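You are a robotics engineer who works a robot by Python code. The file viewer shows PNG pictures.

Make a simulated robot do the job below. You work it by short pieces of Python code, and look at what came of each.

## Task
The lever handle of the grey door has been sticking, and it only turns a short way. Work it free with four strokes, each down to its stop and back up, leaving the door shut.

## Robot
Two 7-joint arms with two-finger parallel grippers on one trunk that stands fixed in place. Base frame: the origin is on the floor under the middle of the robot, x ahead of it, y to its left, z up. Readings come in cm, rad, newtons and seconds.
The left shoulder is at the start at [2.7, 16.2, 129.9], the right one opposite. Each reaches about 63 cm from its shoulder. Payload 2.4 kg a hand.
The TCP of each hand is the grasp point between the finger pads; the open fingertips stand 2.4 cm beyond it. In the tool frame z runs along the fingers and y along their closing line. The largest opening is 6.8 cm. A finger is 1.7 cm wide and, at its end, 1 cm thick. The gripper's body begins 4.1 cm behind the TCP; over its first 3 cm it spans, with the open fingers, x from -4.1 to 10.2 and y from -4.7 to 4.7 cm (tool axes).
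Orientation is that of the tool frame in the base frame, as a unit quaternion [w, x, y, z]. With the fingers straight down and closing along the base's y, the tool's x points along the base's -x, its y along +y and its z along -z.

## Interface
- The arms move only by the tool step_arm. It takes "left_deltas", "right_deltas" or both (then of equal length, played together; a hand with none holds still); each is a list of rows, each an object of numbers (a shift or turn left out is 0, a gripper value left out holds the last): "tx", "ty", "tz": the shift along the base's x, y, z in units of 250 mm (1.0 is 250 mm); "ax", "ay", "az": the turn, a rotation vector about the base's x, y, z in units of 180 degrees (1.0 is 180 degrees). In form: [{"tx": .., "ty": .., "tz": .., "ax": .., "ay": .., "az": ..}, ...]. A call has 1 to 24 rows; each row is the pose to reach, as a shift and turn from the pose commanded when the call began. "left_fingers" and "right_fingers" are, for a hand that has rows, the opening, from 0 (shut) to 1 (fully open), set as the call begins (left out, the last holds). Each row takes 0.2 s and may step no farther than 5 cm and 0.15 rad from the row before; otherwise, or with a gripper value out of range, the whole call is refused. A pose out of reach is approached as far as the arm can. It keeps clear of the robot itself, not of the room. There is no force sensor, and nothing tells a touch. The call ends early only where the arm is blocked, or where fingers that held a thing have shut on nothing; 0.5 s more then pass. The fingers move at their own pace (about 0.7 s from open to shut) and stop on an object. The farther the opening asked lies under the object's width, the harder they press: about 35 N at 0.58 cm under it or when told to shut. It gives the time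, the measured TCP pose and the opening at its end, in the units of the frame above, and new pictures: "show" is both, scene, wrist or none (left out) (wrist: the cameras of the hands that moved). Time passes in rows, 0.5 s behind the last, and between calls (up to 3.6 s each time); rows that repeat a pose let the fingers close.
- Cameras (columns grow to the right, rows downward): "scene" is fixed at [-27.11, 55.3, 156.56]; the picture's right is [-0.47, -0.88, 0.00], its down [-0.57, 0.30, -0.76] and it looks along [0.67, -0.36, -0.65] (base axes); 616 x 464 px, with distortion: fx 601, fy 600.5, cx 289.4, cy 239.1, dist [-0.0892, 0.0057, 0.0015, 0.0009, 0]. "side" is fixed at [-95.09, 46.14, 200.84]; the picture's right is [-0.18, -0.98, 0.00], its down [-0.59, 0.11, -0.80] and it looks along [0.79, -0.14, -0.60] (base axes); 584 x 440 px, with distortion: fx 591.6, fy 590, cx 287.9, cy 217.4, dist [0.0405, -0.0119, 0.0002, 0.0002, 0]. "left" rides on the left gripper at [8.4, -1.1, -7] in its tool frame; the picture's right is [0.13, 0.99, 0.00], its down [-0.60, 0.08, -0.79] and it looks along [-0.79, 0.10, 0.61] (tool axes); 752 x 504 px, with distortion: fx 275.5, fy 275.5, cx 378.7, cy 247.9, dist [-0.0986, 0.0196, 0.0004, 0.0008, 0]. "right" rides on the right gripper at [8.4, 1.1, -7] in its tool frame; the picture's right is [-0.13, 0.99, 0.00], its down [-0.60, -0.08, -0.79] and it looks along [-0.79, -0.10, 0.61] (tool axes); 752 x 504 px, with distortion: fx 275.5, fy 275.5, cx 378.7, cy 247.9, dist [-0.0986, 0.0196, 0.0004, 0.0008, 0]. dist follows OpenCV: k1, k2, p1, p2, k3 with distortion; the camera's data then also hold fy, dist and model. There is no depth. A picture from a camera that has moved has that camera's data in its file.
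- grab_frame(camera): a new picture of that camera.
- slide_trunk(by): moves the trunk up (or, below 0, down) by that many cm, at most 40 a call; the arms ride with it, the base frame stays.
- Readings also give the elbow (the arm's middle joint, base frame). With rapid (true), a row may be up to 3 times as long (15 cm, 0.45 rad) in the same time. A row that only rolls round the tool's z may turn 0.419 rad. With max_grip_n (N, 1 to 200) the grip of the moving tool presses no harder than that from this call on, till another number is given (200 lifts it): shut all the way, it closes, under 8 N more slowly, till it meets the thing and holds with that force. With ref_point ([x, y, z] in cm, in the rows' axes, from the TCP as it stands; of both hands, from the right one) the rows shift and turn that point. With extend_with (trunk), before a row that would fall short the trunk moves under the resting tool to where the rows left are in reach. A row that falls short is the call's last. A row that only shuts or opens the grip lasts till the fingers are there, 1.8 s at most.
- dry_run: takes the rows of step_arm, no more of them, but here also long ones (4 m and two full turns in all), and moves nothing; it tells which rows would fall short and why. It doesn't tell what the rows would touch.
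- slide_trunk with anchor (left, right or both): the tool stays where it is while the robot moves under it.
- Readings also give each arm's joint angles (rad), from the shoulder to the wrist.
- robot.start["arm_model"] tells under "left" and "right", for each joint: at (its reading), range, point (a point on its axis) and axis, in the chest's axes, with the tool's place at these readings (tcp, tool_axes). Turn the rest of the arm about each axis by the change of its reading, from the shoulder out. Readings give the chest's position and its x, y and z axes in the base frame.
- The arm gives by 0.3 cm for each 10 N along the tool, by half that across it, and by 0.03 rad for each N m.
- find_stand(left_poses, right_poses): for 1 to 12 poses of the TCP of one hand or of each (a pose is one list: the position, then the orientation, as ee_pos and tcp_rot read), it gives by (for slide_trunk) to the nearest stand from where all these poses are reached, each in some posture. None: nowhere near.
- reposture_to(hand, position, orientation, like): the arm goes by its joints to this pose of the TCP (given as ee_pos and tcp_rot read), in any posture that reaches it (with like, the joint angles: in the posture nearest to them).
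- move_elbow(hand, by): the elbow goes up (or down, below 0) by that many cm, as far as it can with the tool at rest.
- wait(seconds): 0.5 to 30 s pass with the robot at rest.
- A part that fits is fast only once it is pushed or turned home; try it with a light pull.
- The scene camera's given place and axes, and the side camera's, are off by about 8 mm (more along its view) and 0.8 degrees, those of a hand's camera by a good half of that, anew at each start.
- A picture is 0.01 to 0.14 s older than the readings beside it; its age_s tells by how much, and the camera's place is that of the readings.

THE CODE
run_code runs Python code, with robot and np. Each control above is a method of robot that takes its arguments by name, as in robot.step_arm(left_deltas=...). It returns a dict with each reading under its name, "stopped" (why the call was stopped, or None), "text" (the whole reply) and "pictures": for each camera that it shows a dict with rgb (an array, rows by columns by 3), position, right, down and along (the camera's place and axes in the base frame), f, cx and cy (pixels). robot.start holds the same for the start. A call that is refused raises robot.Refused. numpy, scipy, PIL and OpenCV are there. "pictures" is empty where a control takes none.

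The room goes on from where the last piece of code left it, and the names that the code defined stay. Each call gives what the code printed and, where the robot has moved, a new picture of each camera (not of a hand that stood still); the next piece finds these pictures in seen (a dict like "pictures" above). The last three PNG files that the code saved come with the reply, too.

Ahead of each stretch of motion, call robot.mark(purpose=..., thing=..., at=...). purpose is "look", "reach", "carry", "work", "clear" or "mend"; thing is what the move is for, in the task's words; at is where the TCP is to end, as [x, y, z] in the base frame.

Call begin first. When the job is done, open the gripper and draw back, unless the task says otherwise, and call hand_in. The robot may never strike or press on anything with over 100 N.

Request:
begin()

```text
The code runs in /workdir/runs/start0.
time: 0.0
left_ee_pos: [20.56, 25.58, 124.2]
left_tcp_rot: [0.001, 0.0, 1.0, -0.001]
left_gripper_width: 6.79
left_joint angles: [0.349, 1.883, 0.099, 2.353, -1.059, 1.651, -2.372]
left_elbow: [2.74, 38.85, 137.75]
right_ee_pos: [27.61, 2.56, 120.71]
right_tcp_rot: [-0.001, 0.0, 1.0, 0.0]
right_gripper_width: 6.77
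right_joint angles: [1.758, 0.253, -1.428, 1.866, -1.368, 1.696, -1.503]
right_elbow: [26.03, -19.56, 134.15]
trunk travel left (down, up): [-51.2, 33.8]
chest position: [1.17, 0.32, 129.94]
chest axes: [[0.9995, 0.0003, -0.0302], [-0.0004, 1.0, -0.0019], [0.0302, 0.0019, 0.9995]]
at 0 s; pictures: scene, right, left, side
```

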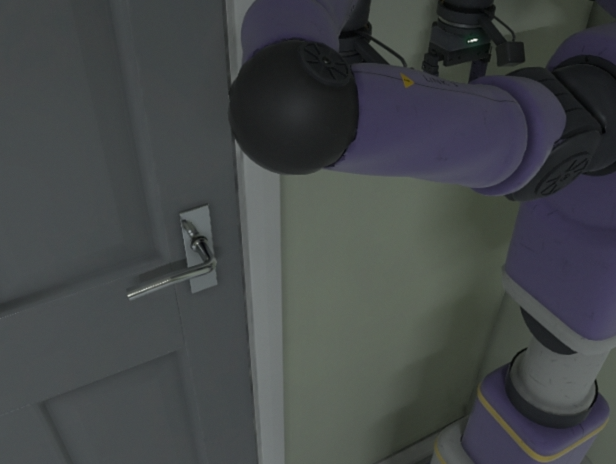

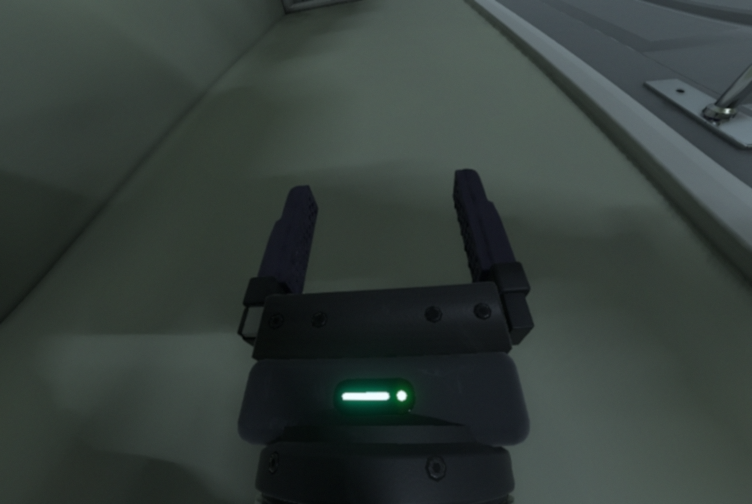

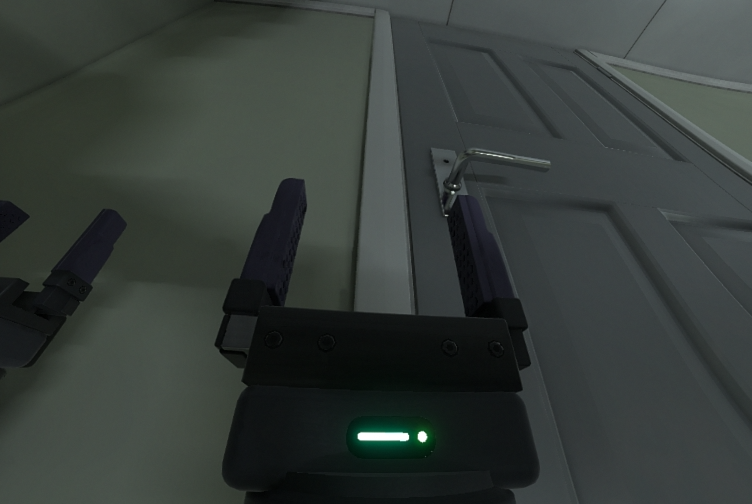

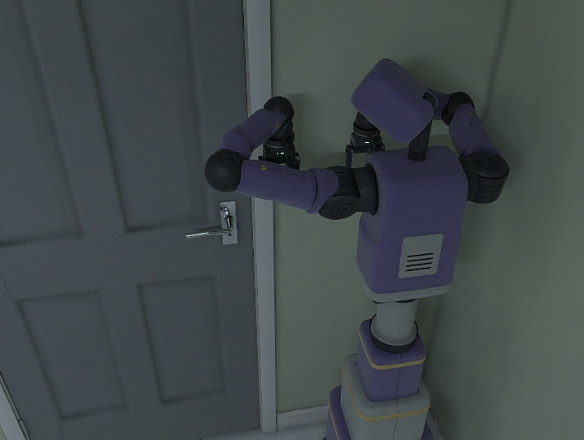

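```python
import numpy as np, cv2, json
from PIL import Image
s=robot.start
print(s.keys())
for k,v in s.items():
    if k!='pictures': print(k,v)
P=s['pictures']
for c,p in P.items():
    print(c,{k:(v if k!='rgb' else v.shape) for k,v in p.items()})
def crop(p,box,sc,name,gain=1.6):
    im=np.clip(p['rgb'].astype(float)*gain,0,255).astype(np.uint8)
    x0,y0,x1,y1=box
    c=cv2.resize(im[y0:y1,x0:x1],None,fx=sc,fy=sc,interpolation=cv2.INTER_CUBIC)
    Image.fromarray(c).save(name)
crop(P['scene'],(110,190,240,320),7,'a.png')
crop(P['left'],(420,130,560,230),7,'b.png')
crop(P['side'],(175,190,255,260),11,'c.png')
```

```text
dict_keys(['stopped', 'text', 'time', 'left_ee_pos', 'left_tcp_rot', 'left_gripper_width', 'left_joint angles', 'left_elbow', 'right_ee_pos', 'right_tcp_rot', 'right_gripper_width', 'right_joint angles', 'right_elbow', 'trunk travel left (down, up)', 'chest position', 'chest axes', 'pictures', 'arm_model'])
stopped None
text time: 0.0
left_ee_pos: [20.56, 25.58, 124.2]
left_tcp_rot: [0.001, 0.0, 1.0, -0.001]
left_gripper_width: 6.79
left_joint angles: [0.349, 1.883, 0.099, 2.353, -1.059, 1.651, -2.372]
left_elbow: [2.74, 38.85, 137.75]
right_ee_pos: [27.61, 2.56, 120.71]
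right_tcp_rot: [-0.001, 0.0, 1.0, 0.0]
right_gripper_width: 6.77
right_joint angles: [1.758, 0.253, -1.428, 1.866, -1.368, 1.696, -1.503]
right_elbow: [26.03, -19.56, 134.15]
trunk travel left (down, up): [-51.2, 33.8]
chest position: [1.17, 0.32, 129.94]
chest axes: [[0.9995, 0.0003, -0.0302], [-0.0004, 1.0, -0.0019], [0.0302, 0.0019, 0.9995]]
time 0.0
left_ee_pos [20.56, 25.58, 124.2]
left_tcp_rot [0.001, 0.0, 1.0, -0.001]
left_gripper_width 6.79
left_joint angles [0.349, 1.883, 0.099, 2.353, -1.059, 1.651, -2.372]
left_elbow [2.74, 38.85, 137.75]
right_ee_pos [27.61, 2.56, 120.71]
right_tcp_rot [-0.001, 0.0, 1.0, 0.0]
right_gripper_width 6.77
right_joint angles [1.758, 0.253, -1.428, 1.866, -1.368, 1.696, -1.503]
right_elbow [26.03, -19.56, 134.15]
trunk travel left (down, up) [-51.2, 33.8]
chest position [1.17, 0.32, 129.94]
chest axes [[0.9995, 0.0003, -0.0302], [-0.0004, 1.0, -0.0019], [0.0302, 0.0019, 0.9995]]
arm_model {'left': {'at': [0.34819, 1.88234, 0.09913, 2.35288, -1.05854, 1.65021, -2.37173], 'range': [[-1.15192, 2.96706], [-0.40143, 2.56563], [-2.56563, 2.56563], [0.03491, 2.51327], [-2.86234, 2.86234], [-2.00713, 2.00713], [-3.00197, 3.00197]], 'point': [[1.56, 9.86, 0.04], [1.56, 15.98, 0.05], [0.8, 22.8, 2.13], [1.4, 38.65, 8.11], [7.91, 35.47, 10.16], [18.64, 25.07, 11.69], [18.82, 25.09, 6.2]], 'axis': [[0.0001, -1.0, -0.0019], [0.9388, -0.0006, 0.3444], [0.1056, -0.9513, -0.2896], [0.4191, 0.3067, -0.8546], [-0.7142, 0.6925, -0.1018], [0.694, 0.7195, 0.0251], [-0.0336, -0.0024, 0.9994]], 'slides': [False, False, False, False, False, False, False], 'tcp': [19.19, 25.11, -4.9], 'tool_axes': [[-0.9994, -0.0022, -0.0336], [-0.0023, 1.0, 0.0023], [0.0336, 0.0024, -0.9994]]}, 'right': {'at': [1.75772, 0.25255, -1.42768, 1.86646, -1.36869, 1.69611, -1.50238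], 'range': [[-1.15192, 2.96706], [-0.40143, 2.56563], [-2.56563, 2.56563], [0.03491, 2.51327], [-2.86234, 2.86234], [-2.00713, 2.00713], [-3.00197, 3.00197]], 'point': [[1.56, -10.36, 0.0], [1.56, -16.47, -0.01], [8.39, -18.27, 1.3], [24.87, -19.95, 4.86], [26.92, -12.85, 6.36], [25.87, 2.0, 8.27], [26.04, 2.03, 2.77]], 'axis': [[0.0001, -1.0, -0.0019], [0.1891, 0.0019, -0.9819], [0.9508, -0.2502, 0.1827], [-0.2222, -0.1399, 0.9649], [-0.0704, 0.9894, 0.1272], [-0.9973, -0.067, -0.0313], [0.031, 0.0044, -0.9995]], 'slides': [False, False, False, False, False, False, False], 'tcp': [26.38, 2.08, -8.33], 'tool_axes': [[-0.9995, 0.0014, -0.031], [0.0013, 1.0, 0.0044], [0.031, 0.0044, -0.9995]]}}
scene {'position': array([-27.11,  55.3 , 156.56]), 'right': array([-0.4704, -0.8824,  0.    ]), 'down': array([-0.5693,  0.3035, -0.7641]), 'along': array([ 0.6743, -0.3594, -0.6451]), 'f': 601.0, 'cx': 289.4, 'cy': 239.1, 'fy': 600.5, 'dist': array([-0.0892,  0.0057,  0.0015,  0.0009,  0.    ]), 'model': 'radial', 'age_s': 0.031, 'rgb': (464, 616, 3)}
right {'position': array([ 19.29,   3.61, 127.63]), 'right': array([1.301e-01, 9.915e-01, 4.000e-04]), 'down': array([ 0.6053, -0.0799,  0.7919]), 'along': array([ 0.7853, -0.1027, -0.6106]), 'f': 275.5, 'cx': 378.7, 'cy': 247.9, 'fy': 275.5, 'dist': array([-0.0986,  0.0196,  0.0004,  0.0008,  0.    ]), 'model': 'radial', 'age_s': 0.046, 'rgb': (504, 752, 3)}
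left {'position': array([ 12.08,  24.57, 131.41]), 'right': array([-0.1329,  0.9911, -0.0021]), 'down': array([0.604 , 0.0827, 0.7927]), 'along': array([ 0.7859,  0.1041, -0.6096]), 'f': 275.5, 'cx': 378.7, 'cy': 247.9, 'fy': 275.5, 'dist': array([-0.0986,  0.0196,  0.0004,  0.0008,  0.    ]), 'model': 'radial', 'age_s': 0.024, 'rgb': (504, 752, 3)}
side {'position': array([-95.09,  46.14, 200.84]), 'right': array([-0.1779, -0.9841,  0.    ]), 'down': array([-0.5873,  0.1062, -0.8024]), 'along': array([ 0.7896, -0.1427, -0.5968]), 'f': 591.6, 'cx': 287.9, 'cy': 217.4, 'fy': 590.0, 'dist': array([ 0.0405, -0.0119,  0.0002,  0.0002,  0.    ]), 'model': 'radial', 'age_s': 0.015, 'rgb': (440, 584, 3)}
at 0 s; pictures: a.png, b.png, c.png
```

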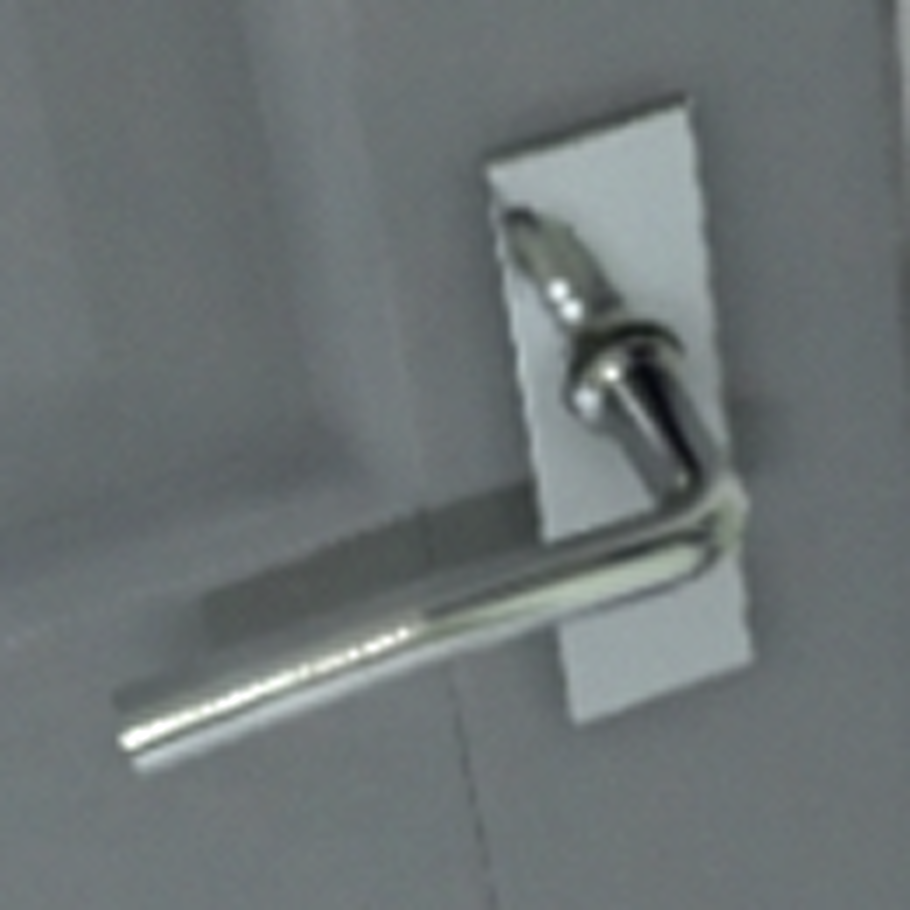

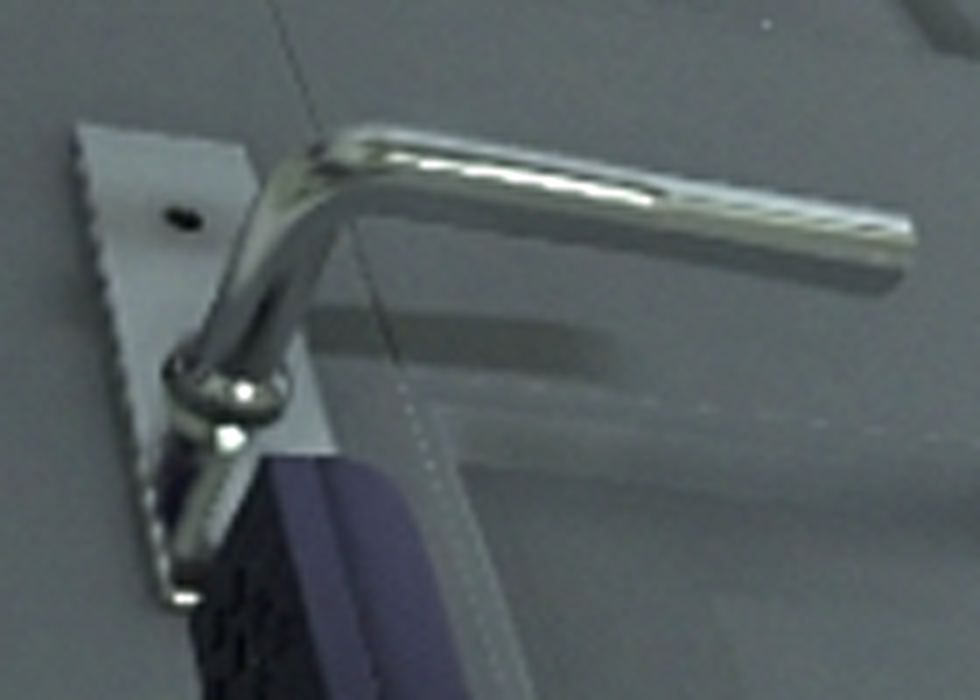

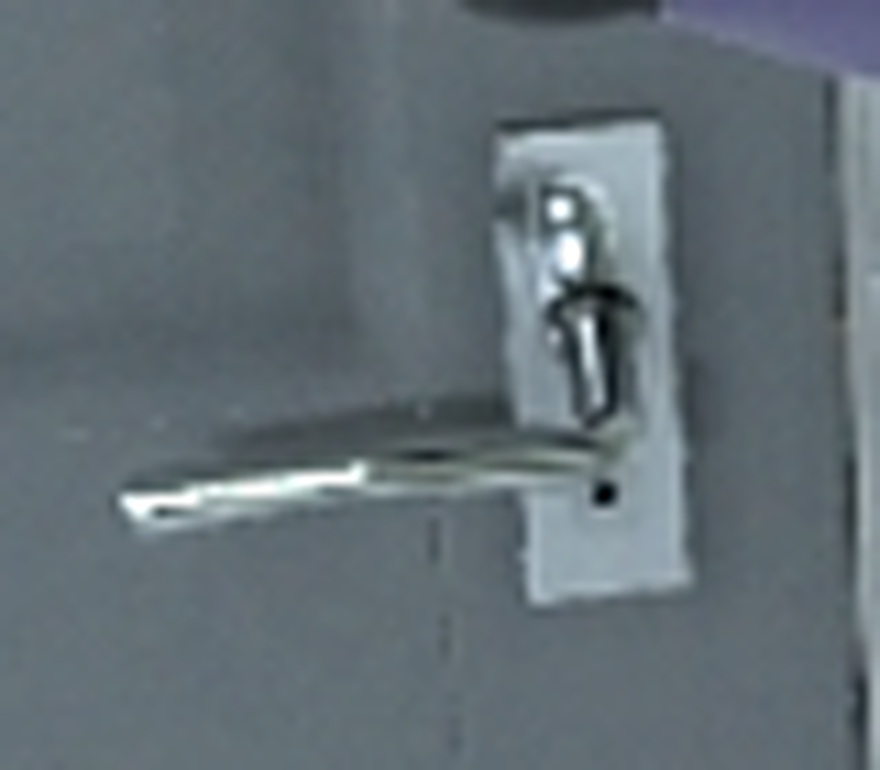

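```python
def K(p): return np.array([[p['f'],0,p['cx']],[0,p.get('fy',p['f']),p['cy']],[0,0,1]])
def Rm(p): return np.array([p['right'],p['down'],p['along']])
def ray(p,uv):
    n=cv2.undistortPointsIter(np.array([[uv]],float),K(p),np.array(p['dist'],float),None,None,(cv2.TERM_CRITERIA_COUNT|cv2.TERM_CRITERIA_EPS,100,1e-9))[0,0]
    d=Rm(p).T@np.array([n[0],n[1],1]); return np.array(p['position'],float),d/np.linalg.norm(d)
def proj(p,X):
    X=np.atleast_2d(np.array(X,float))
    Xc=(X-p['position'])@Rm(p).T
    uv,_=cv2.projectPoints(Xc,np.zeros(3),np.zeros(3),K(p),np.array(p['dist'],float))
    return uv[:,0]
def tri(obs):
    A=np.zeros((3,3));b=np.zeros(3)
    for p,uv in obs:
        o,d=ray(p,uv);M=np.eye(3)-np.outer(d,d);A+=M;b+=M@o
    X=np.linalg.solve(A,b)
    return X,[np.round(proj(p,X)[0]-uv,1) for p,uv in obs]
def un(box,sc,X,Y): return (box[0]+(X+.5)/sc-.5, box[1]+(Y+.5)/sc-.5)
S=lambda X,Y:(P['scene'],un((110,190),7,X,Y))
L=lambda X,Y:(P['left'],un((420,130),7,X,Y))
D=lambda X,Y:(P['side'],un((175,190),11,X,Y))
pts={'tip':[S(125,733),L(900,255),D(125,500)],
'bend':[S(715,525),L(335,165),D(610,450)],
'hub':[S(625,372),L(226,385),D(593,320)],
'pl_BR':[S(753,657),L(78,124),D(692,585)],
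'pl_BL':[S(575,724),L(245,146),D(532,603)],
'pl_TR':[S(690,100),L(166,608),D(662,120)],
'pl_TL':[S(487,168),D(497,133)],
'key':[L(183,218),D(603,493)]}
for k,o in pts.items():
    print(k,*tri(o))
    if len(o)==3: print('   SL',*tri(o[:2]))
crop(P['right'],(630,60,752,160),8,'a.png',2)
Image.fromarray(np.clip(cv2.resize(P['left']['rgb'],None,fx=2,fy=2,interpolation=cv2.INTER_CUBIC)*1.8,0,255).astype(np.uint8)).save('b.png')
Image.fromarray(np.clip(cv2.resize(P['side']['rgb'],None,fx=2,fy=2,interpolation=cv2.INTER_CUBIC)*1.8,0,255).astype(np.uint8)).save('c.png')
```

```text
tip [ 29.65987916  49.3353739  102.99770366] [array([-8.4, -1.1]), array([4.4, 5.1]), array([6.1, 3.5])]
   SL [ 29.14973918  48.42003118 102.83065077] [array([-0., -0.]), array([-0.,  0.])]
bend [ 28.81136661  37.85307844 103.91064839] [array([-6.3, -1.6]), array([6. , 3.6]), array([5.5, 2.5])]
   SL [ 28.65301426  37.1234871  103.49731669] [array([-0.3, -0.3]), array([-0.1, -0.5])]
hub [ 33.75540853  37.69900016 103.93150535] [array([-6., -2.]), array([5.7, 4.5]), array([5.7, 3.1])]
   SL [ 33.57354501  36.94765339 103.40968564] [array([0., 0.]), array([0. , 0.1])]
pl_BR [33.36764594 35.7995818  95.80851923] [array([-5.3, -2.5]), array([5.3, 1.9]), array([5.1, 2.2])]
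   SL [33.51724705 35.09506782 94.99393679] [array([-0.7, -0.7]), array([-0.3, -0.9])]
pl_BL [33.81917839 39.73230278 95.25221316] [array([-6. , -2.3]), array([5.2, 2.8]), array([5.6, 2.7])]
   SL [33.7744823  38.98770396 94.58190839] [array([-0.5, -0.5]), array([-0.2, -0.6])]
pl_TR [ 34.10842238  35.71195696 109.53600295] [array([-6.5, -1.8]), array([5.6, 4.7]), array([5.5, 3. ])]
   SL [ 33.77367006  34.96821701 109.20469971] [array([-0., -0.]), array([-0.,  0.])]
pl_TL [ 23.75731891  41.63598292 117.46956265] [array([-0. , -4.5]), array([-0.4,  1.9])]
key [34.96152032 38.27957848 97.64851745] [array([5.1, 7.1]), array([3.4, 3. ])]
at 0 s; pictures: a.png, b.png, c.png
```

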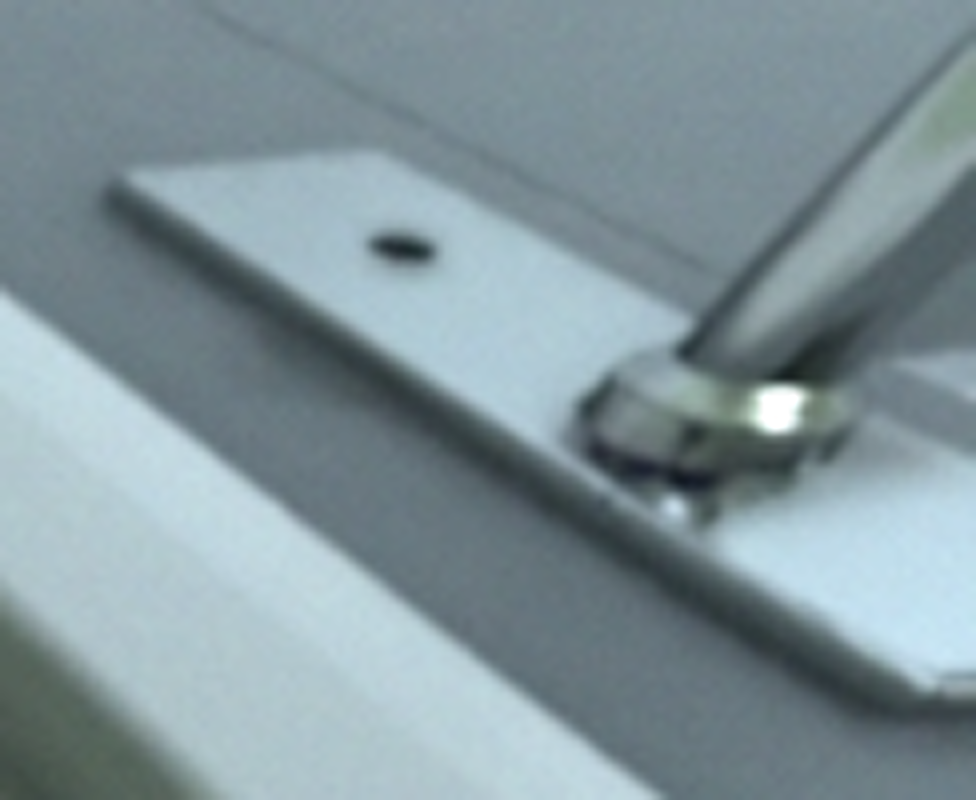

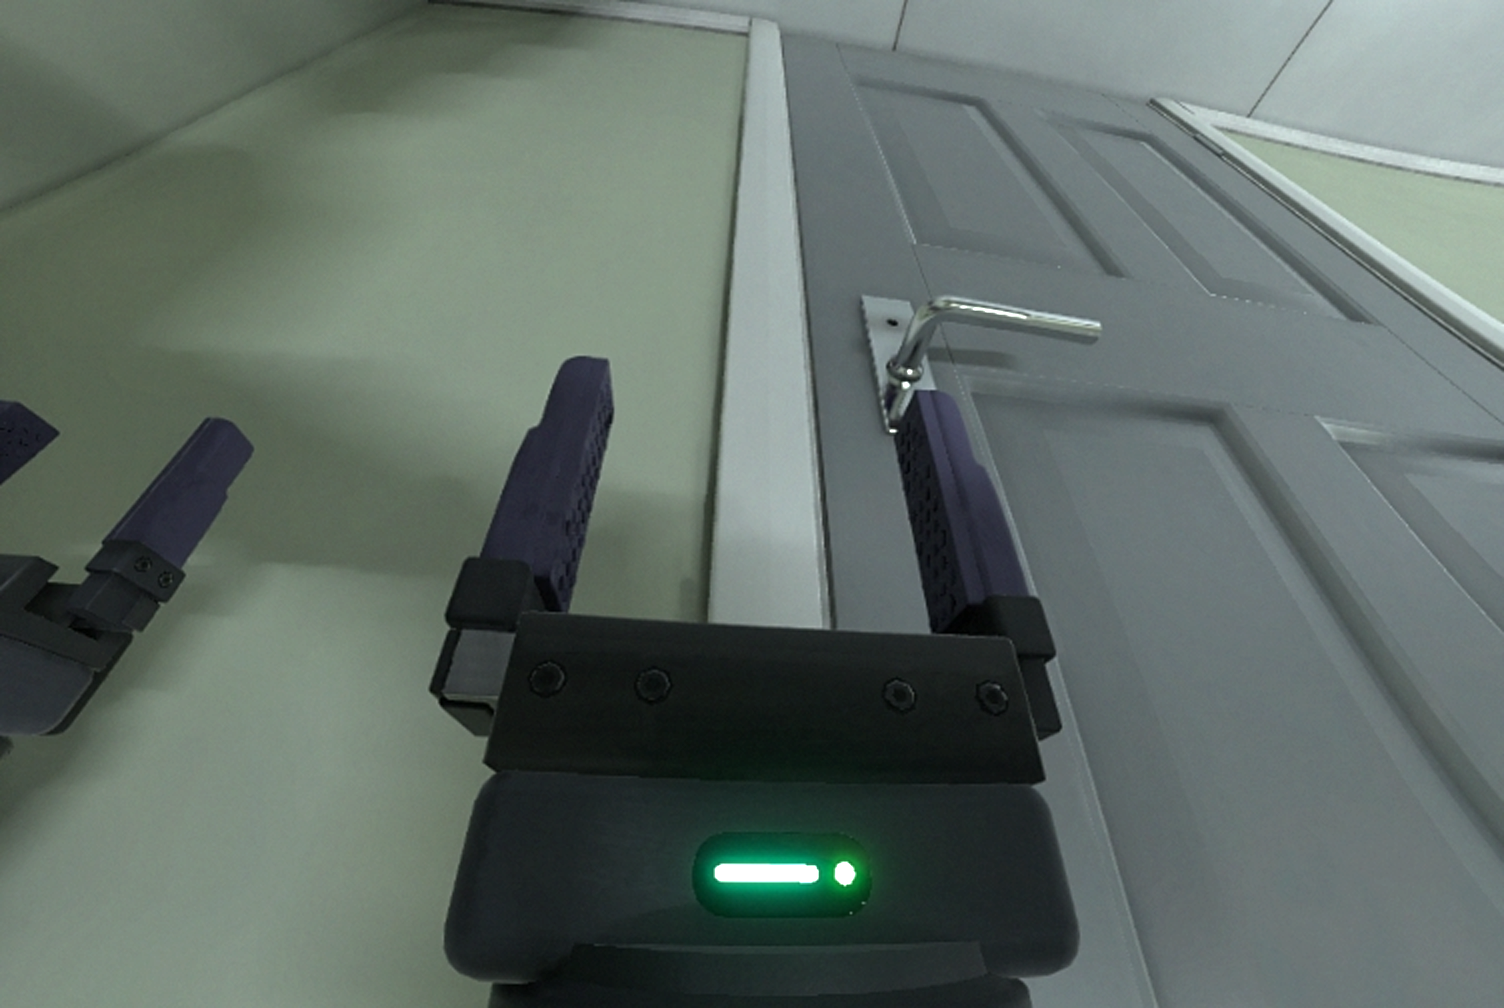

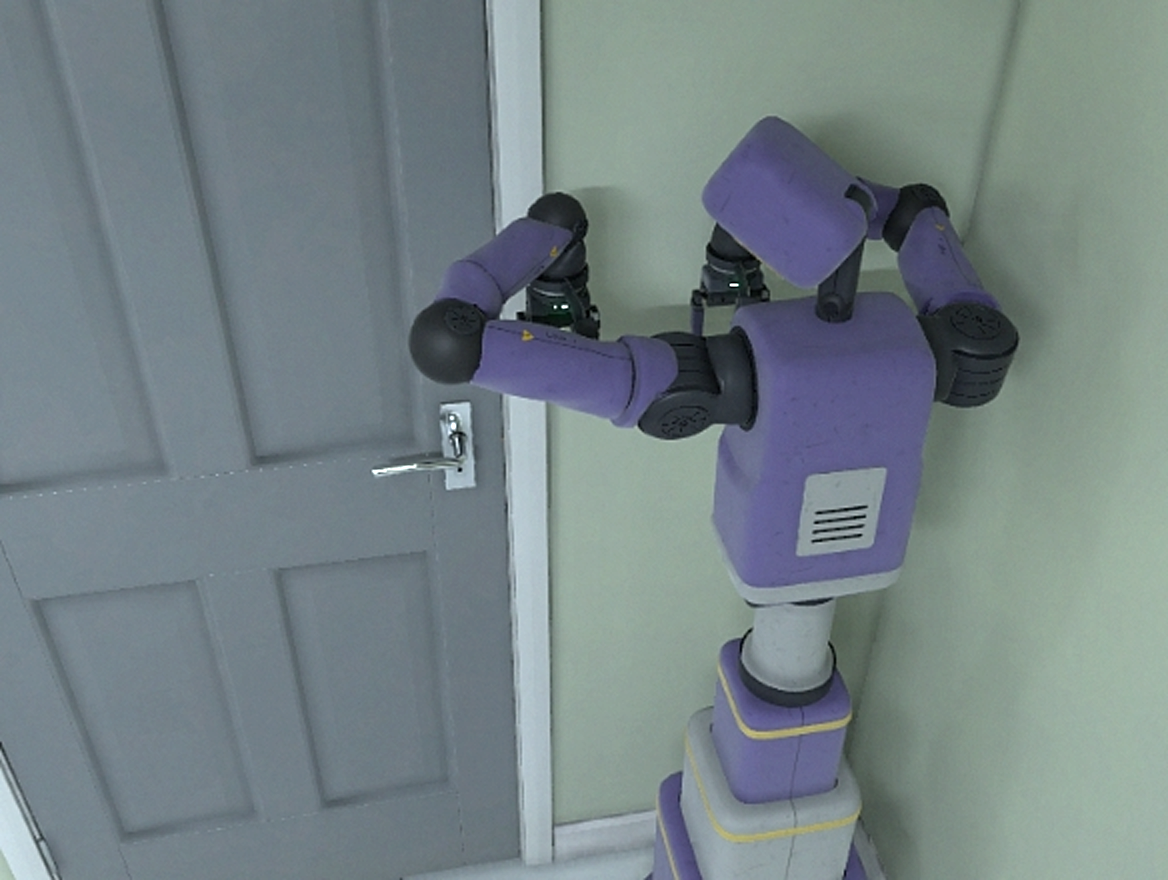

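```python
def crop2(p,box,sc,name,lo=None,hi=None):
    x0,y0,x1,y1=box
    im=p['rgb'][y0:y1,x0:x1].astype(float)
    lo=np.percentile(im,0.5) if lo is None else lo; hi=np.percentile(im,99) if hi is None else hi
    im=np.clip((im-lo)/(hi-lo)*255,0,255).astype(np.uint8)
    c=cv2.resize(im,None,fx=sc,fy=sc,interpolation=cv2.INTER_CUBIC)
    if name: Image.fromarray(c).save(name)
    return c
crop2(P['scene'],(0,164,320,464),4,'a.png')
crop2(P['left'],(352,0,752,260),4,'b.png')
crop2(P['side'],(0,180,330,440),4,'c.png')
```

```text
at 0 s; pictures: a.png, b.png, c.png
```

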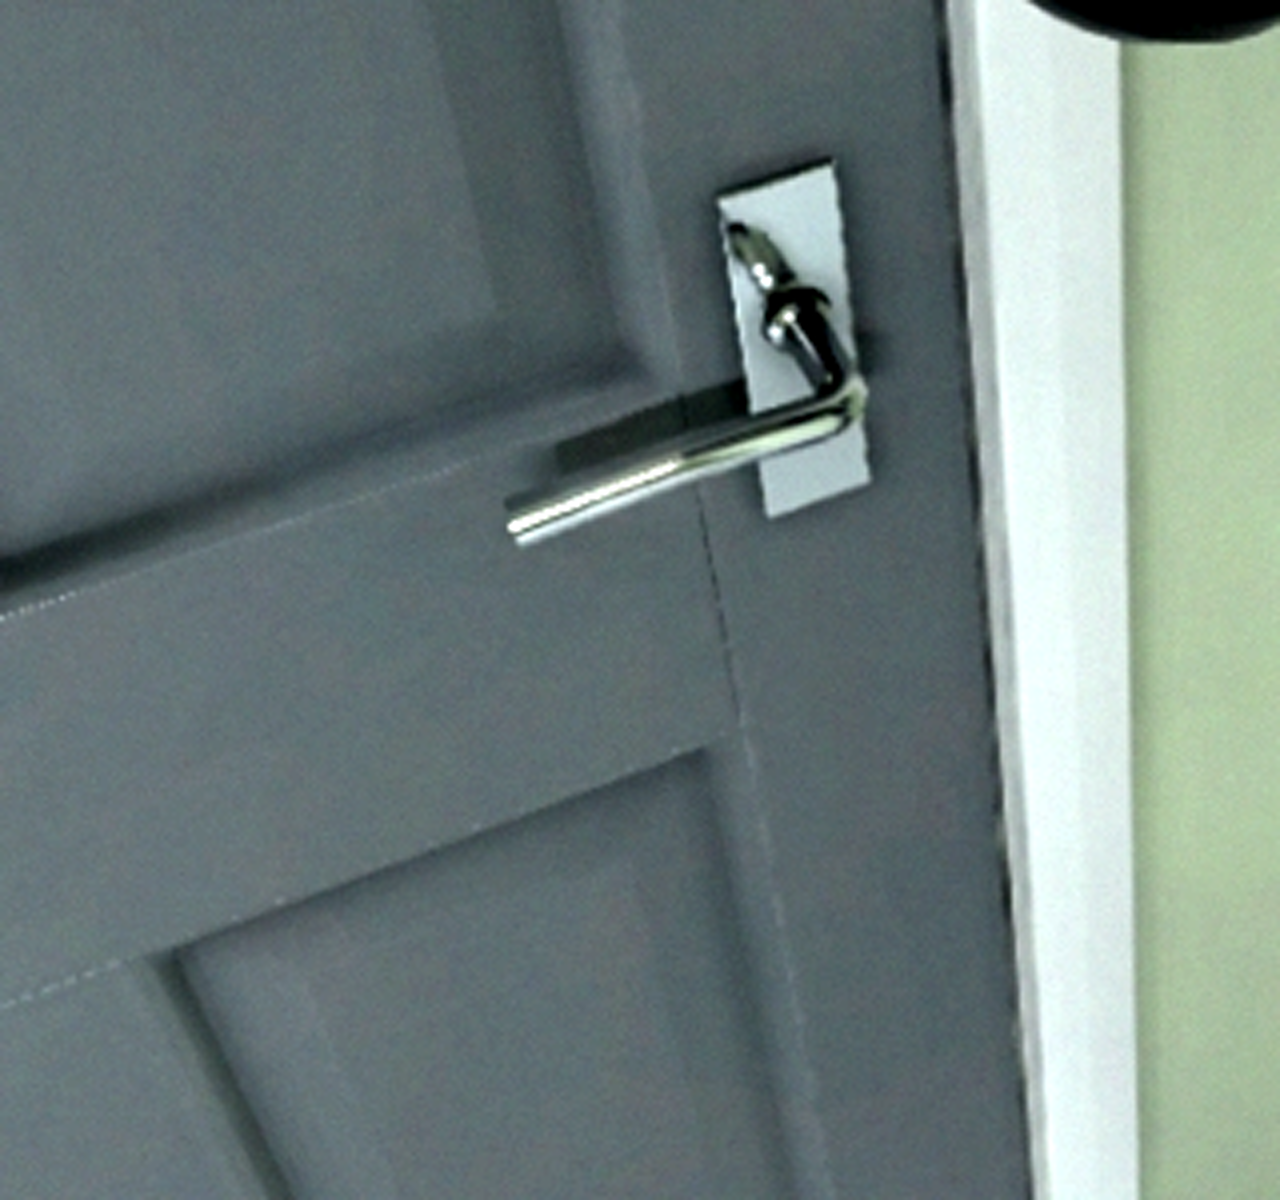

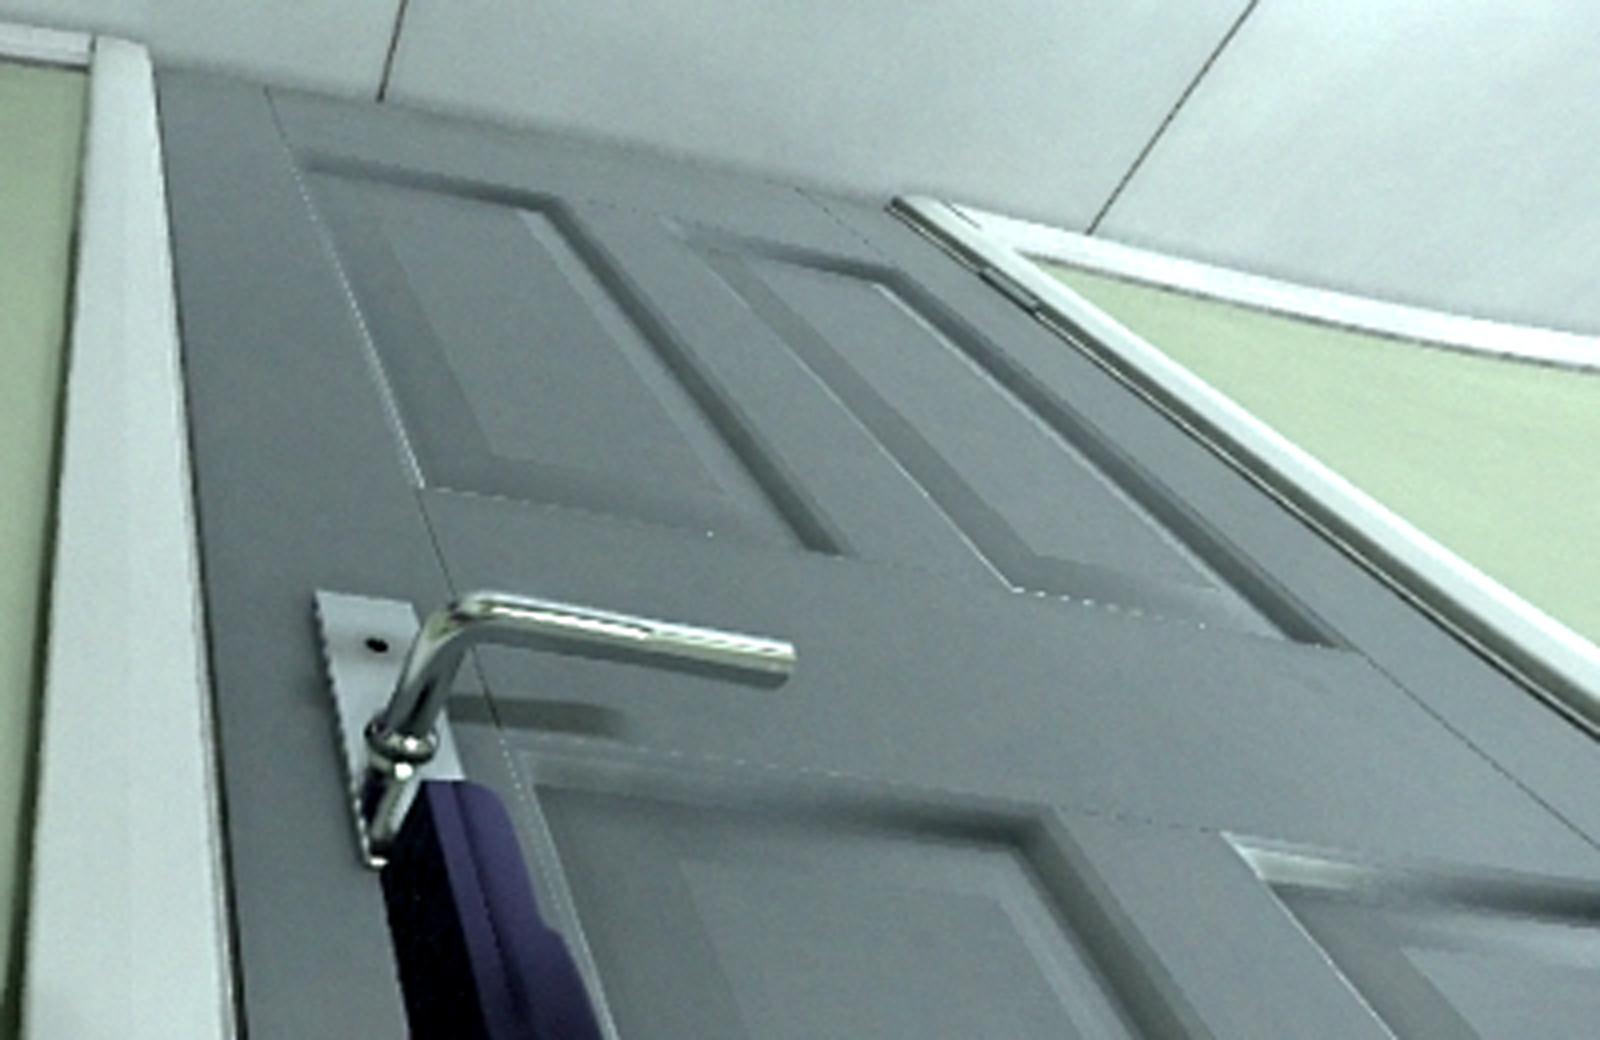

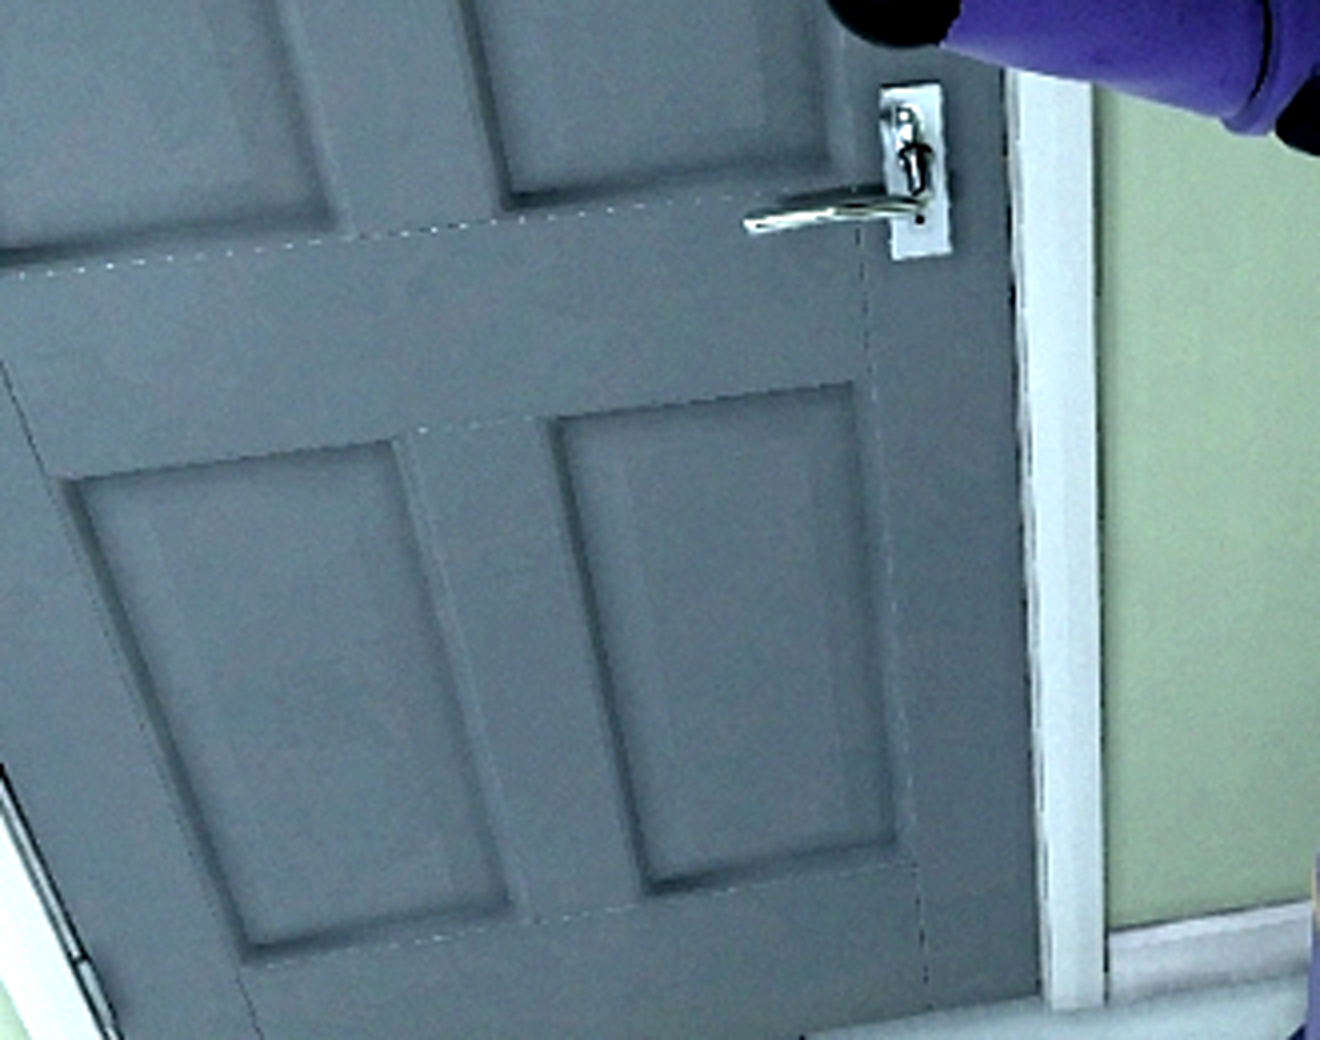

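```python
from scipy.optimize import least_squares
from scipy.spatial.transform import Rotation as Rot
def adj(p,d):
    q=dict(p);R0=Rm(p);R=Rot.from_rotvec(d[:3]).as_matrix()@R0
    q['right'],q['down'],q['along']=R;q['position']=np.array(p['position'])+R0.T@d[3:];return q
g0=dict(hx=33.8,hy=37,hz=103.3,psi=0,w=2,zt=5.8,zb=-8.4,zk=-5.5,t=0.5,u1=5,u2=62,z1=-3,z2=-25,z3=-88,ue=-6,d=5,Lh=11.4,dz=0,ua=-7.5,ub=-13,na=1.5)
gn=list(g0)
s7=lambda X,Y:un((110,190),7,X,Y); l7=lambda X,Y:un((420,130),7,X,Y); d11=lambda X,Y:un((175,190),11,X,Y); r8=lambda X,Y:un((630,60),8,X,Y)
s4=lambda X,Y:un((0,164),4,X,Y); l4=lambda X,Y:un((352,0),4,X,Y); d4=lambda X,Y:un((0,180),4,X,Y)
def W(g,u,n,z):
    c,s_=np.cos(g['psi']),np.sin(g['psi'])
    return np.array([g['hx'],g['hy'],g['hz']])+u*np.array([-s_,c,0])+n*np.array([-c,-s_,0])+np.array([0,0,z])
PT={'tip':lambda g:(g['Lh'],g['d'],g['dz']),'hub':lambda g:(0,0.3,0),'bend':lambda g:(0.3,g['d']-0.3,0),
'BR':lambda g:(-g['w'],0,g['zb']),'BL':lambda g:(g['w'],0,g['zb']),'TR':lambda g:(-g['w'],0,g['zt']),'TL':lambda g:(g['w'],0,g['zt']),'key':lambda g:(0,0,g['zk']),
'fa':lambda g:(g['ua'],g['na'],-g['hz']),'fb':lambda g:(g['ub'],g['na'],-g['hz'])}
pobs=[('scene','tip',s7(125,733),.7),('left','tip',l7(900,255),.7),('side','tip',d11(125,500),.8),
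('scene','hub',s7(625,372),1),('left','hub',l7(226,385),1),('side','hub',d11(593,320),1),('right','hub',r8(715,415),1.5),
('scene','bend',s7(715,525),2),('left','bend',l7(335,165),2),
('scene','BR',s7(753,657),.5),('left','BR',l7(78,124),.5),('side','BR',d11(692,585),.5),('right','BR',r8(118,172),.5),
('scene','BL',s7(575,724),.5),('left','BL',l7(245,146),.5),('side','BL',d11(532,603),.5),('right','BL',r8(378,150),.5),
('scene','TR',s7(690,103),.5),('left','TR',l7(168,600),1),('side','TR',d11(662,120),.5),('right','TR',r8(925,685),.7),
('scene','TL',s7(487,170),.5),('side','TL',d11(497,135),.5),
('left','key',l7(183,218),.4),('side','key',d11(603,493),.4),('right','key',r8(402,247),.4),
('side','fa',d4(1052,1010),1),('side','fb',d4(1103,1007),1),('left','fa',l4(145,44),1),('left','fb',l4(97,37),1)]
lobs=[]
def addl(c,f,name,pp,sg=.5):
    for q in pp: lobs.append((c,name,f(*q),sg))
addl('scene',s4,'u1',[(683,400),(712,565),(735,695),(790,990),(825,1170)])
addl('scene',s4,'z1',[(5,615),(70,596),(430,476)]);addl('scene',s4,'z2',[(5,1003),(100,968),(245,912)])
addl('scene',s4,'ue',[(942,50),(985,660),(1010,920)],1)
addl('left',l4,'u1',[(267,92),(340,280),(422,485),(450,580),(490,700),(600,1020)])
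addl('left',l4,'z2',[(440,490),(710,534),(1015,590),(1202,625),(1318,647)]);addl('left',l4,'z1',[(830,772),(1130,817),(1225,833)])
addl('left',l4,'u2',[(800,190),(1360,655),(1595,843)]);addl('left',l4,'ue',[(160,100),(197,500),(238,1000)],1)
addl('side',d4,'z1',[(20,274),(200,252),(435,227),(610,209)]);addl('side',d4,'z2',[(420,431),(505,421)]);addl('side',d4,'z3',[(435,938),(570,917)])
addl('side',d4,'u1',[(860,240),(866,300),(890,580),(922,935),(926,975)]);addl('side',d4,'u2',[(5,372),(45,470),(258,1030)]);addl('side',d4,'ue',[(1003,100),(1013,300),(1035,800)],1)
cams=['scene','side','left','right']
PIC={c:(c,P[c]) for c in cams}
def unpack(x):
    g=dict(zip(gn,x[:len(gn)]));dd={c:x[len(gn)+6*i:len(gn)+6*i+6] for i,c in enumerate(cams)}
    return g,dd
def lres(p,uv,A,B):
    o,d=ray(p,uv);n=np.cross(A-o,B-o);n/=np.linalg.norm(n);return (n@d)*p['f']
extra=[]
def res(x):
    g,dd=unpack(x);C={k:adj(p,dd[c]) for k,(c,p) in PIC.items()};r=[]
    for c,n,uv,sg in pobs: r+=list((proj(C[c],W(g,*PT[n](g)))[0]-uv)/sg)
    for c,n,uv,sg in lobs:
        if n[0]=='u':A,B=W(g,g[n],-g['t'],0),W(g,g[n],-g['t'],-50)
        else:A,B=W(g,0,-g['t'],g[n]),W(g,50,-g['t'],g[n])
        r.append(lres(C[c],uv,A,B)/sg)
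    for f in extra: r+=list(f(g,C))
    for c in cams:
        k=1 if c in('scene','side') else .55
        r+=list(dd[c][:3]/(k*np.radians(.5)))+list(dd[c][3:]/(k*np.array([.45,.45,.7])))
    r.append((g['t']-.5)/.4)
    return np.array(r)
x0=np.r_[[g0[k] for k in gn],np.zeros(24)]
sol=least_squares(res,x0,loss='soft_l1',x_scale='jac')
g,dd=unpack(sol.x);sd=np.sqrt(np.diag(np.linalg.inv(sol.jac.T@sol.jac)))
for i,k in enumerate(gn):print(k,round(g[k],3),'+-',round(sd[i],3))
for c in cams:print(c,np.degrees(dd[c][:3]).round(2),dd[c][3:].round(2))
print(np.round(sol.fun,1))
```

```text
hx 35.147 +- 0.394
hy 37.524 +- 0.28
hz 101.696 +- 0.391
psi 0.004 +- 0.005
w 2.041 +- 0.028
zt 5.776 +- 0.144
zb -9.048 +- 0.151
zk -5.701 +- 0.16
t 0.34 +- 0.103
u1 4.327 +- 0.056
u2 61.459 +- 0.361
z1 -2.003 +- 0.188
z2 -19.993 +- 0.255
z3 -78.188 +- 0.578
ue -6.377 +- 0.091
d 5.144 +- 0.157
Lh 11.677 +- 0.122
dz -0.114 +- 0.207
ua -7.358 +- 0.348
ub -12.07 +- 0.311
na 1.29 +- 0.422
scene [0.28 0.4  0.17] [-0.33  0.22  0.44]
side [ 0.5  -0.43 -0.  ] [0.43 0.5  0.36]
left [0.06 0.41 0.03] [ 0.04 -0.03  0.05]
right [0.24 0.01 0.01] [-0.03  0.45 -0.79]
[-0.  -0.1  0.5 -0.4  0.9 -0.1  0.1  0.6  0.7 -0.6  0.1  0.3  1.1 -0.6
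 -1.2 -0.4 -0.4  1.5 -0.3  0.4 -1.3 -0.2 -0.1 -0.1 -0.2 -0.1 -0.5 -0.6
  0.4  0.1  0.3 -0.   0.3 -0.7 -0.1  1.1  0.  -1.   0.2 -0.1  0.8  0.3
  0.4 -0.3 -0.1  0.4 -0.   1.3  0.6 -0.  -1.8  0.8  0.5  0.2  0.1 -1.1
  0.5 -0.1  0.3 -0.2 -0.3  0.1  0.4  0.3 -0.   0.8 -0.4 -0.9  0.2 -0.2
  0.2  0.2  0.6 -0.6 -0.   0.1  2.4 -0.2 -1.   0.4  0.5  0.4  0.2 -0.2
 -0.1 -0.5 -0.   0.6  0.5 -0.2  0.7  0.4  0.1 -0.6  0.1  1.   0.5 -0.2
 -0.4 -0.7  0.2 -0.2 -0.3 -0.6 -0.  -0.2 -0.4  0.2 -0.5  0.1  0.5  0.1
 -0.4  0.6  0.8  0.3 -0.7  0.5  0.6  1.  -0.9 -0.   1.   1.1  0.5  0.2
  1.5  0.1  0.2 -0.1  0.1  0.9  0.   0.  -0.1  1.8 -2.  -0.4]
at 0 s; pictures: none, as the robot has not moved
```

```python
def q2R(q): return Rot.from_quat([q[1],q[2],q[3],q[0]])
def R2q(R): q=R.as_quat(); return [q[3],q[0],q[1],q[2]]
def row(dp,dR):
    v=dR.as_rotvec()/np.pi
    return dict(tx=float(dp[0]/25),ty=float(dp[1]/25),tz=float(dp[2]/25),ax=float(v[0]),ay=float(v[1]),az=float(v[2]))
p0=np.array(s['left_ee_pos']);R0=q2R(s['left_tcp_rot'])
RA=Rot.from_matrix(np.array([[0,1,0],[0,0,1],[1,0,0]]).T)
RB=Rot.from_matrix(np.array([[0,-1,0],[0,0,-1],[1,0,0]]).T)
hub=np.array([30.0,37.5,101.7])
for nm,R in(('A',RA),('B',RB)):
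    print(nm,np.degrees((R*R0.inv()).magnitude()))
    rows=[row(np.array([23,46,101.7])-p0,R*R0.inv()),row(np.array([30,46,101.7])-p0,R*R0.inv())]
    for th in (15,30,45,60):
        T=Rot.from_rotvec([-np.radians(th),0,0])
        rows.append(row(hub+T.apply([0,8.5,0])-p0,T*R*R0.inv()))
    r=robot.dry_run(left_deltas=rows);print(r['text'])
am=s['arm_model']['left']
cp=np.array(s['chest position']);ca=np.array(s['chest axes'])
def fk(q,cp=cp,ca=ca):
    pts_=np.array(am['point']+[am['tcp']],float);ax=np.array(am['axis'],float);T=np.array(am['tool_axes'],float)
    for i in range(7):
        R=Rot.from_rotvec(ax[i]/np.linalg.norm(ax[i])*(q[i]-am['at'][i]))
        pts_[i+1:]=R.apply(pts_[i+1:]-pts_[i])+pts_[i]
        if i<6: ax[i+1:]=R.apply(ax[i+1:])
        T=R.apply(T)
    return pts_@ca+cp,Rot.from_matrix((T@ca).T),ax@ca
q0=np.array(s['left_joint angles']);a,b,_=fk(q0);print(a.round(1),np.round(R2q(b),3))
rg=np.array(am['range'])
def ik(p,R,qi):
    f=lambda q:(lambda a:np.r_[a[0][-1]-p,20*(a[1]*R.inv()).as_rotvec(),0.05*(q-qi)])(fk(q))
    so=least_squares(f,np.clip(qi,rg[:,0]+1e-3,rg[:,1]-1e-3),bounds=(rg[:,0],rg[:,1]));return so.x,np.linalg.norm(so.fun[:6])
for nm,R in(('A',RA),('B',RB)):
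    q=q0.copy();v=(R*R0.inv()).as_rotvec()
    for t in np.linspace(0,1,11):
        q,e=ik(p0+t*(np.array([23,46,101.7])-p0),Rot.from_rotvec(v*t)*R0,q);print(nm,round(t,1),q.round(2),round(e,2),fk(q)[0][3].round(0))
    for th in (0,15,30,45,60):
        T=Rot.from_rotvec([-np.radians(th),0,0]);q,e=ik(hub+T.apply([0,8.5,0]),T*R,q);print(nm,'th',th,q.round(2),round(e,2),fk(q)[0][3].round(0))
```

```text
A 120.00006615935719
left hand would fall short: row 1, 2, 3, 4, 5, 6 (row 1: joint 4 at its end (1 is at the shoulder); short by 26.1 cm and 1.78 rad; another posture of the arm reaches the last pose; with extend_with the robot looks for a place from which the rows are in reach)
B 119.86770323586885
left hand would fall short: row 1, 2, 3, 4 (row 1: joint 7 at its end (1 is at the shoulder); short by 7.4 cm and 0.506 rad; another posture of the arm reaches the last pose; with extend_with the robot looks for a place from which the rows are in reach)
[[  2.7  10.2 129.9]
 [  2.7  16.3 129.9]
 [  2.   23.1 132. ]
 [  2.8  39.  137.9]
 [  9.4  35.8 139.8]
 [ 20.1  25.4 141. ]
 [ 20.1  25.4 135.5]
 [ 20.2  25.4 124.4]] [ 0.002 -0.001  1.     0.001]
A 0.0 [ 0.32  1.88  0.1   2.34 -1.07  1.64 -2.39] 0.0 [  3.  39. 138.]
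A 0.1 [ 0.57  1.96 -0.24  2.46 -1.28  1.49 -2.53] 0.0 [  1.  39. 138.]
A 0.2 [ 0.59  2.11 -0.48  2.51 -1.49  1.23 -2.68] 1.0 [ -1.  37. 141.]
A 0.3 [ 0.99  2.   -0.95  2.51 -1.8   1.25 -2.84] 2.41 [ -3.  39. 136.]
A 0.4 [ 1.27  2.08 -1.42  2.51 -2.14  1.03 -3.  ] 2.94 [ -6.  38. 133.]
A 0.5 [ 1.44  2.19 -1.84  2.51 -2.65  0.78 -3.  ] 1.9 [ -9.  37. 131.]
A 0.6 [ 1.47  2.23 -1.96  2.46 -2.86  0.63 -3.  ] 2.21 [-10.  37. 131.]
A 0.7 [ 1.36  2.17 -1.9   2.27 -2.86  0.37 -3.  ] 5.99 [ -9.  37. 132.]
A 0.8 [ 1.31  2.1  -1.9   2.05 -2.86  0.11 -3.  ] 9.82 [ -7.  38. 132.]
A 0.9 [ 1.37  2.   -2.    1.76 -2.86 -0.19 -3.  ] 13.58 [ -5.  39. 131.]
A 1.0 [ 1.93  1.85 -2.57  1.2  -2.86 -0.73 -3.  ] 17.02 [ -2.  40. 126.]
A th 0 [ 1.95  1.66 -2.57  1.29 -2.86 -0.42 -3.  ] 15.75 [  3.  40. 128.]
A th 15 [ 1.99  1.82 -2.57  1.42 -2.86 -0.41 -3.  ] 13.61 [ -1.  40. 126.]
A th 30 [ 2.04  1.99 -2.57  1.54 -2.86 -0.37 -3.  ] 12.4 [ -4.  39. 124.]
A th 45 [ 2.08  2.16 -2.57  1.66 -2.86 -0.32 -3.  ] 12.27 [ -7.  37. 122.]
A th 60 [ 2.13  2.31 -2.57  1.77 -2.86 -0.25 -2.96] 13.09 [ -9.  35. 120.]
B 0.0 [ 0.32  1.88  0.1   2.34 -1.07  1.64 -2.39] 0.0 [  3.  39. 138.]
B 0.1 [ 0.7   2.07 -0.48  2.36 -1.08  1.3  -2.54] 0.0 [ -2.  38. 140.]
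B 0.2 [ 0.84  2.18 -0.83  2.36 -1.09  1.03 -2.66] 0.0 [ -5.  37. 139.]
B 0.3 [ 0.95  2.22 -1.13  2.31 -1.05  0.8  -2.79] 0.0 [ -7.  37. 138.]
B 0.4 [ 1.09  2.22 -1.42  2.24 -0.95  0.64 -2.96] 0.0 [ -8.  37. 136.]
B 0.5 [ 1.55  2.24 -1.82  2.13 -1.01  0.68 -3.  ] 0.0 [-10.  37. 130.]
B 0.6 [ 2.05  2.4  -2.1   1.99 -1.14  0.84 -3.  ] 0.0 [-11.  34. 122.]
B 0.7 [ 2.37  2.57 -2.18  1.85 -1.23  0.96 -3.  ] 0.61 [-10.  31. 116.]
B 0.8 [ 2.42  2.57 -2.25  1.73 -1.14  0.85 -3.  ] 2.43 [ -9.  31. 115.]
B 0.9 [ 2.49  2.57 -2.3   1.6  -1.04  0.78 -3.  ] 4.21 [ -8.  31. 114.]
B 1.0 [ 2.59  2.57 -2.34  1.43 -0.95  0.75 -3.  ] 5.9 [ -6.  31. 113.]
B th 0 [ 2.84  2.57 -2.47  1.35 -1.08  0.67 -3.  ] 4.51 [ -2.  31. 111.]
B th 15 [ 2.92  2.57 -2.5   1.13 -0.91  0.79 -3.  ] 3.64 [  0.  31. 111.]
B th 30 [ 2.97  2.57 -2.57  0.95 -0.72  0.9  -3.  ] 2.66 [  1.  31. 111.]
B th 45 [ 2.97  2.57 -2.57  0.87 -0.69  0.98 -2.84] 3.86 [  1.  31. 111.]
B th 60 [ 2.97  2.57 -2.57  0.85 -0.73  1.03 -2.57] 5.43 [  1.  31. 111.]
at 0 s; pictures: scene, side
```

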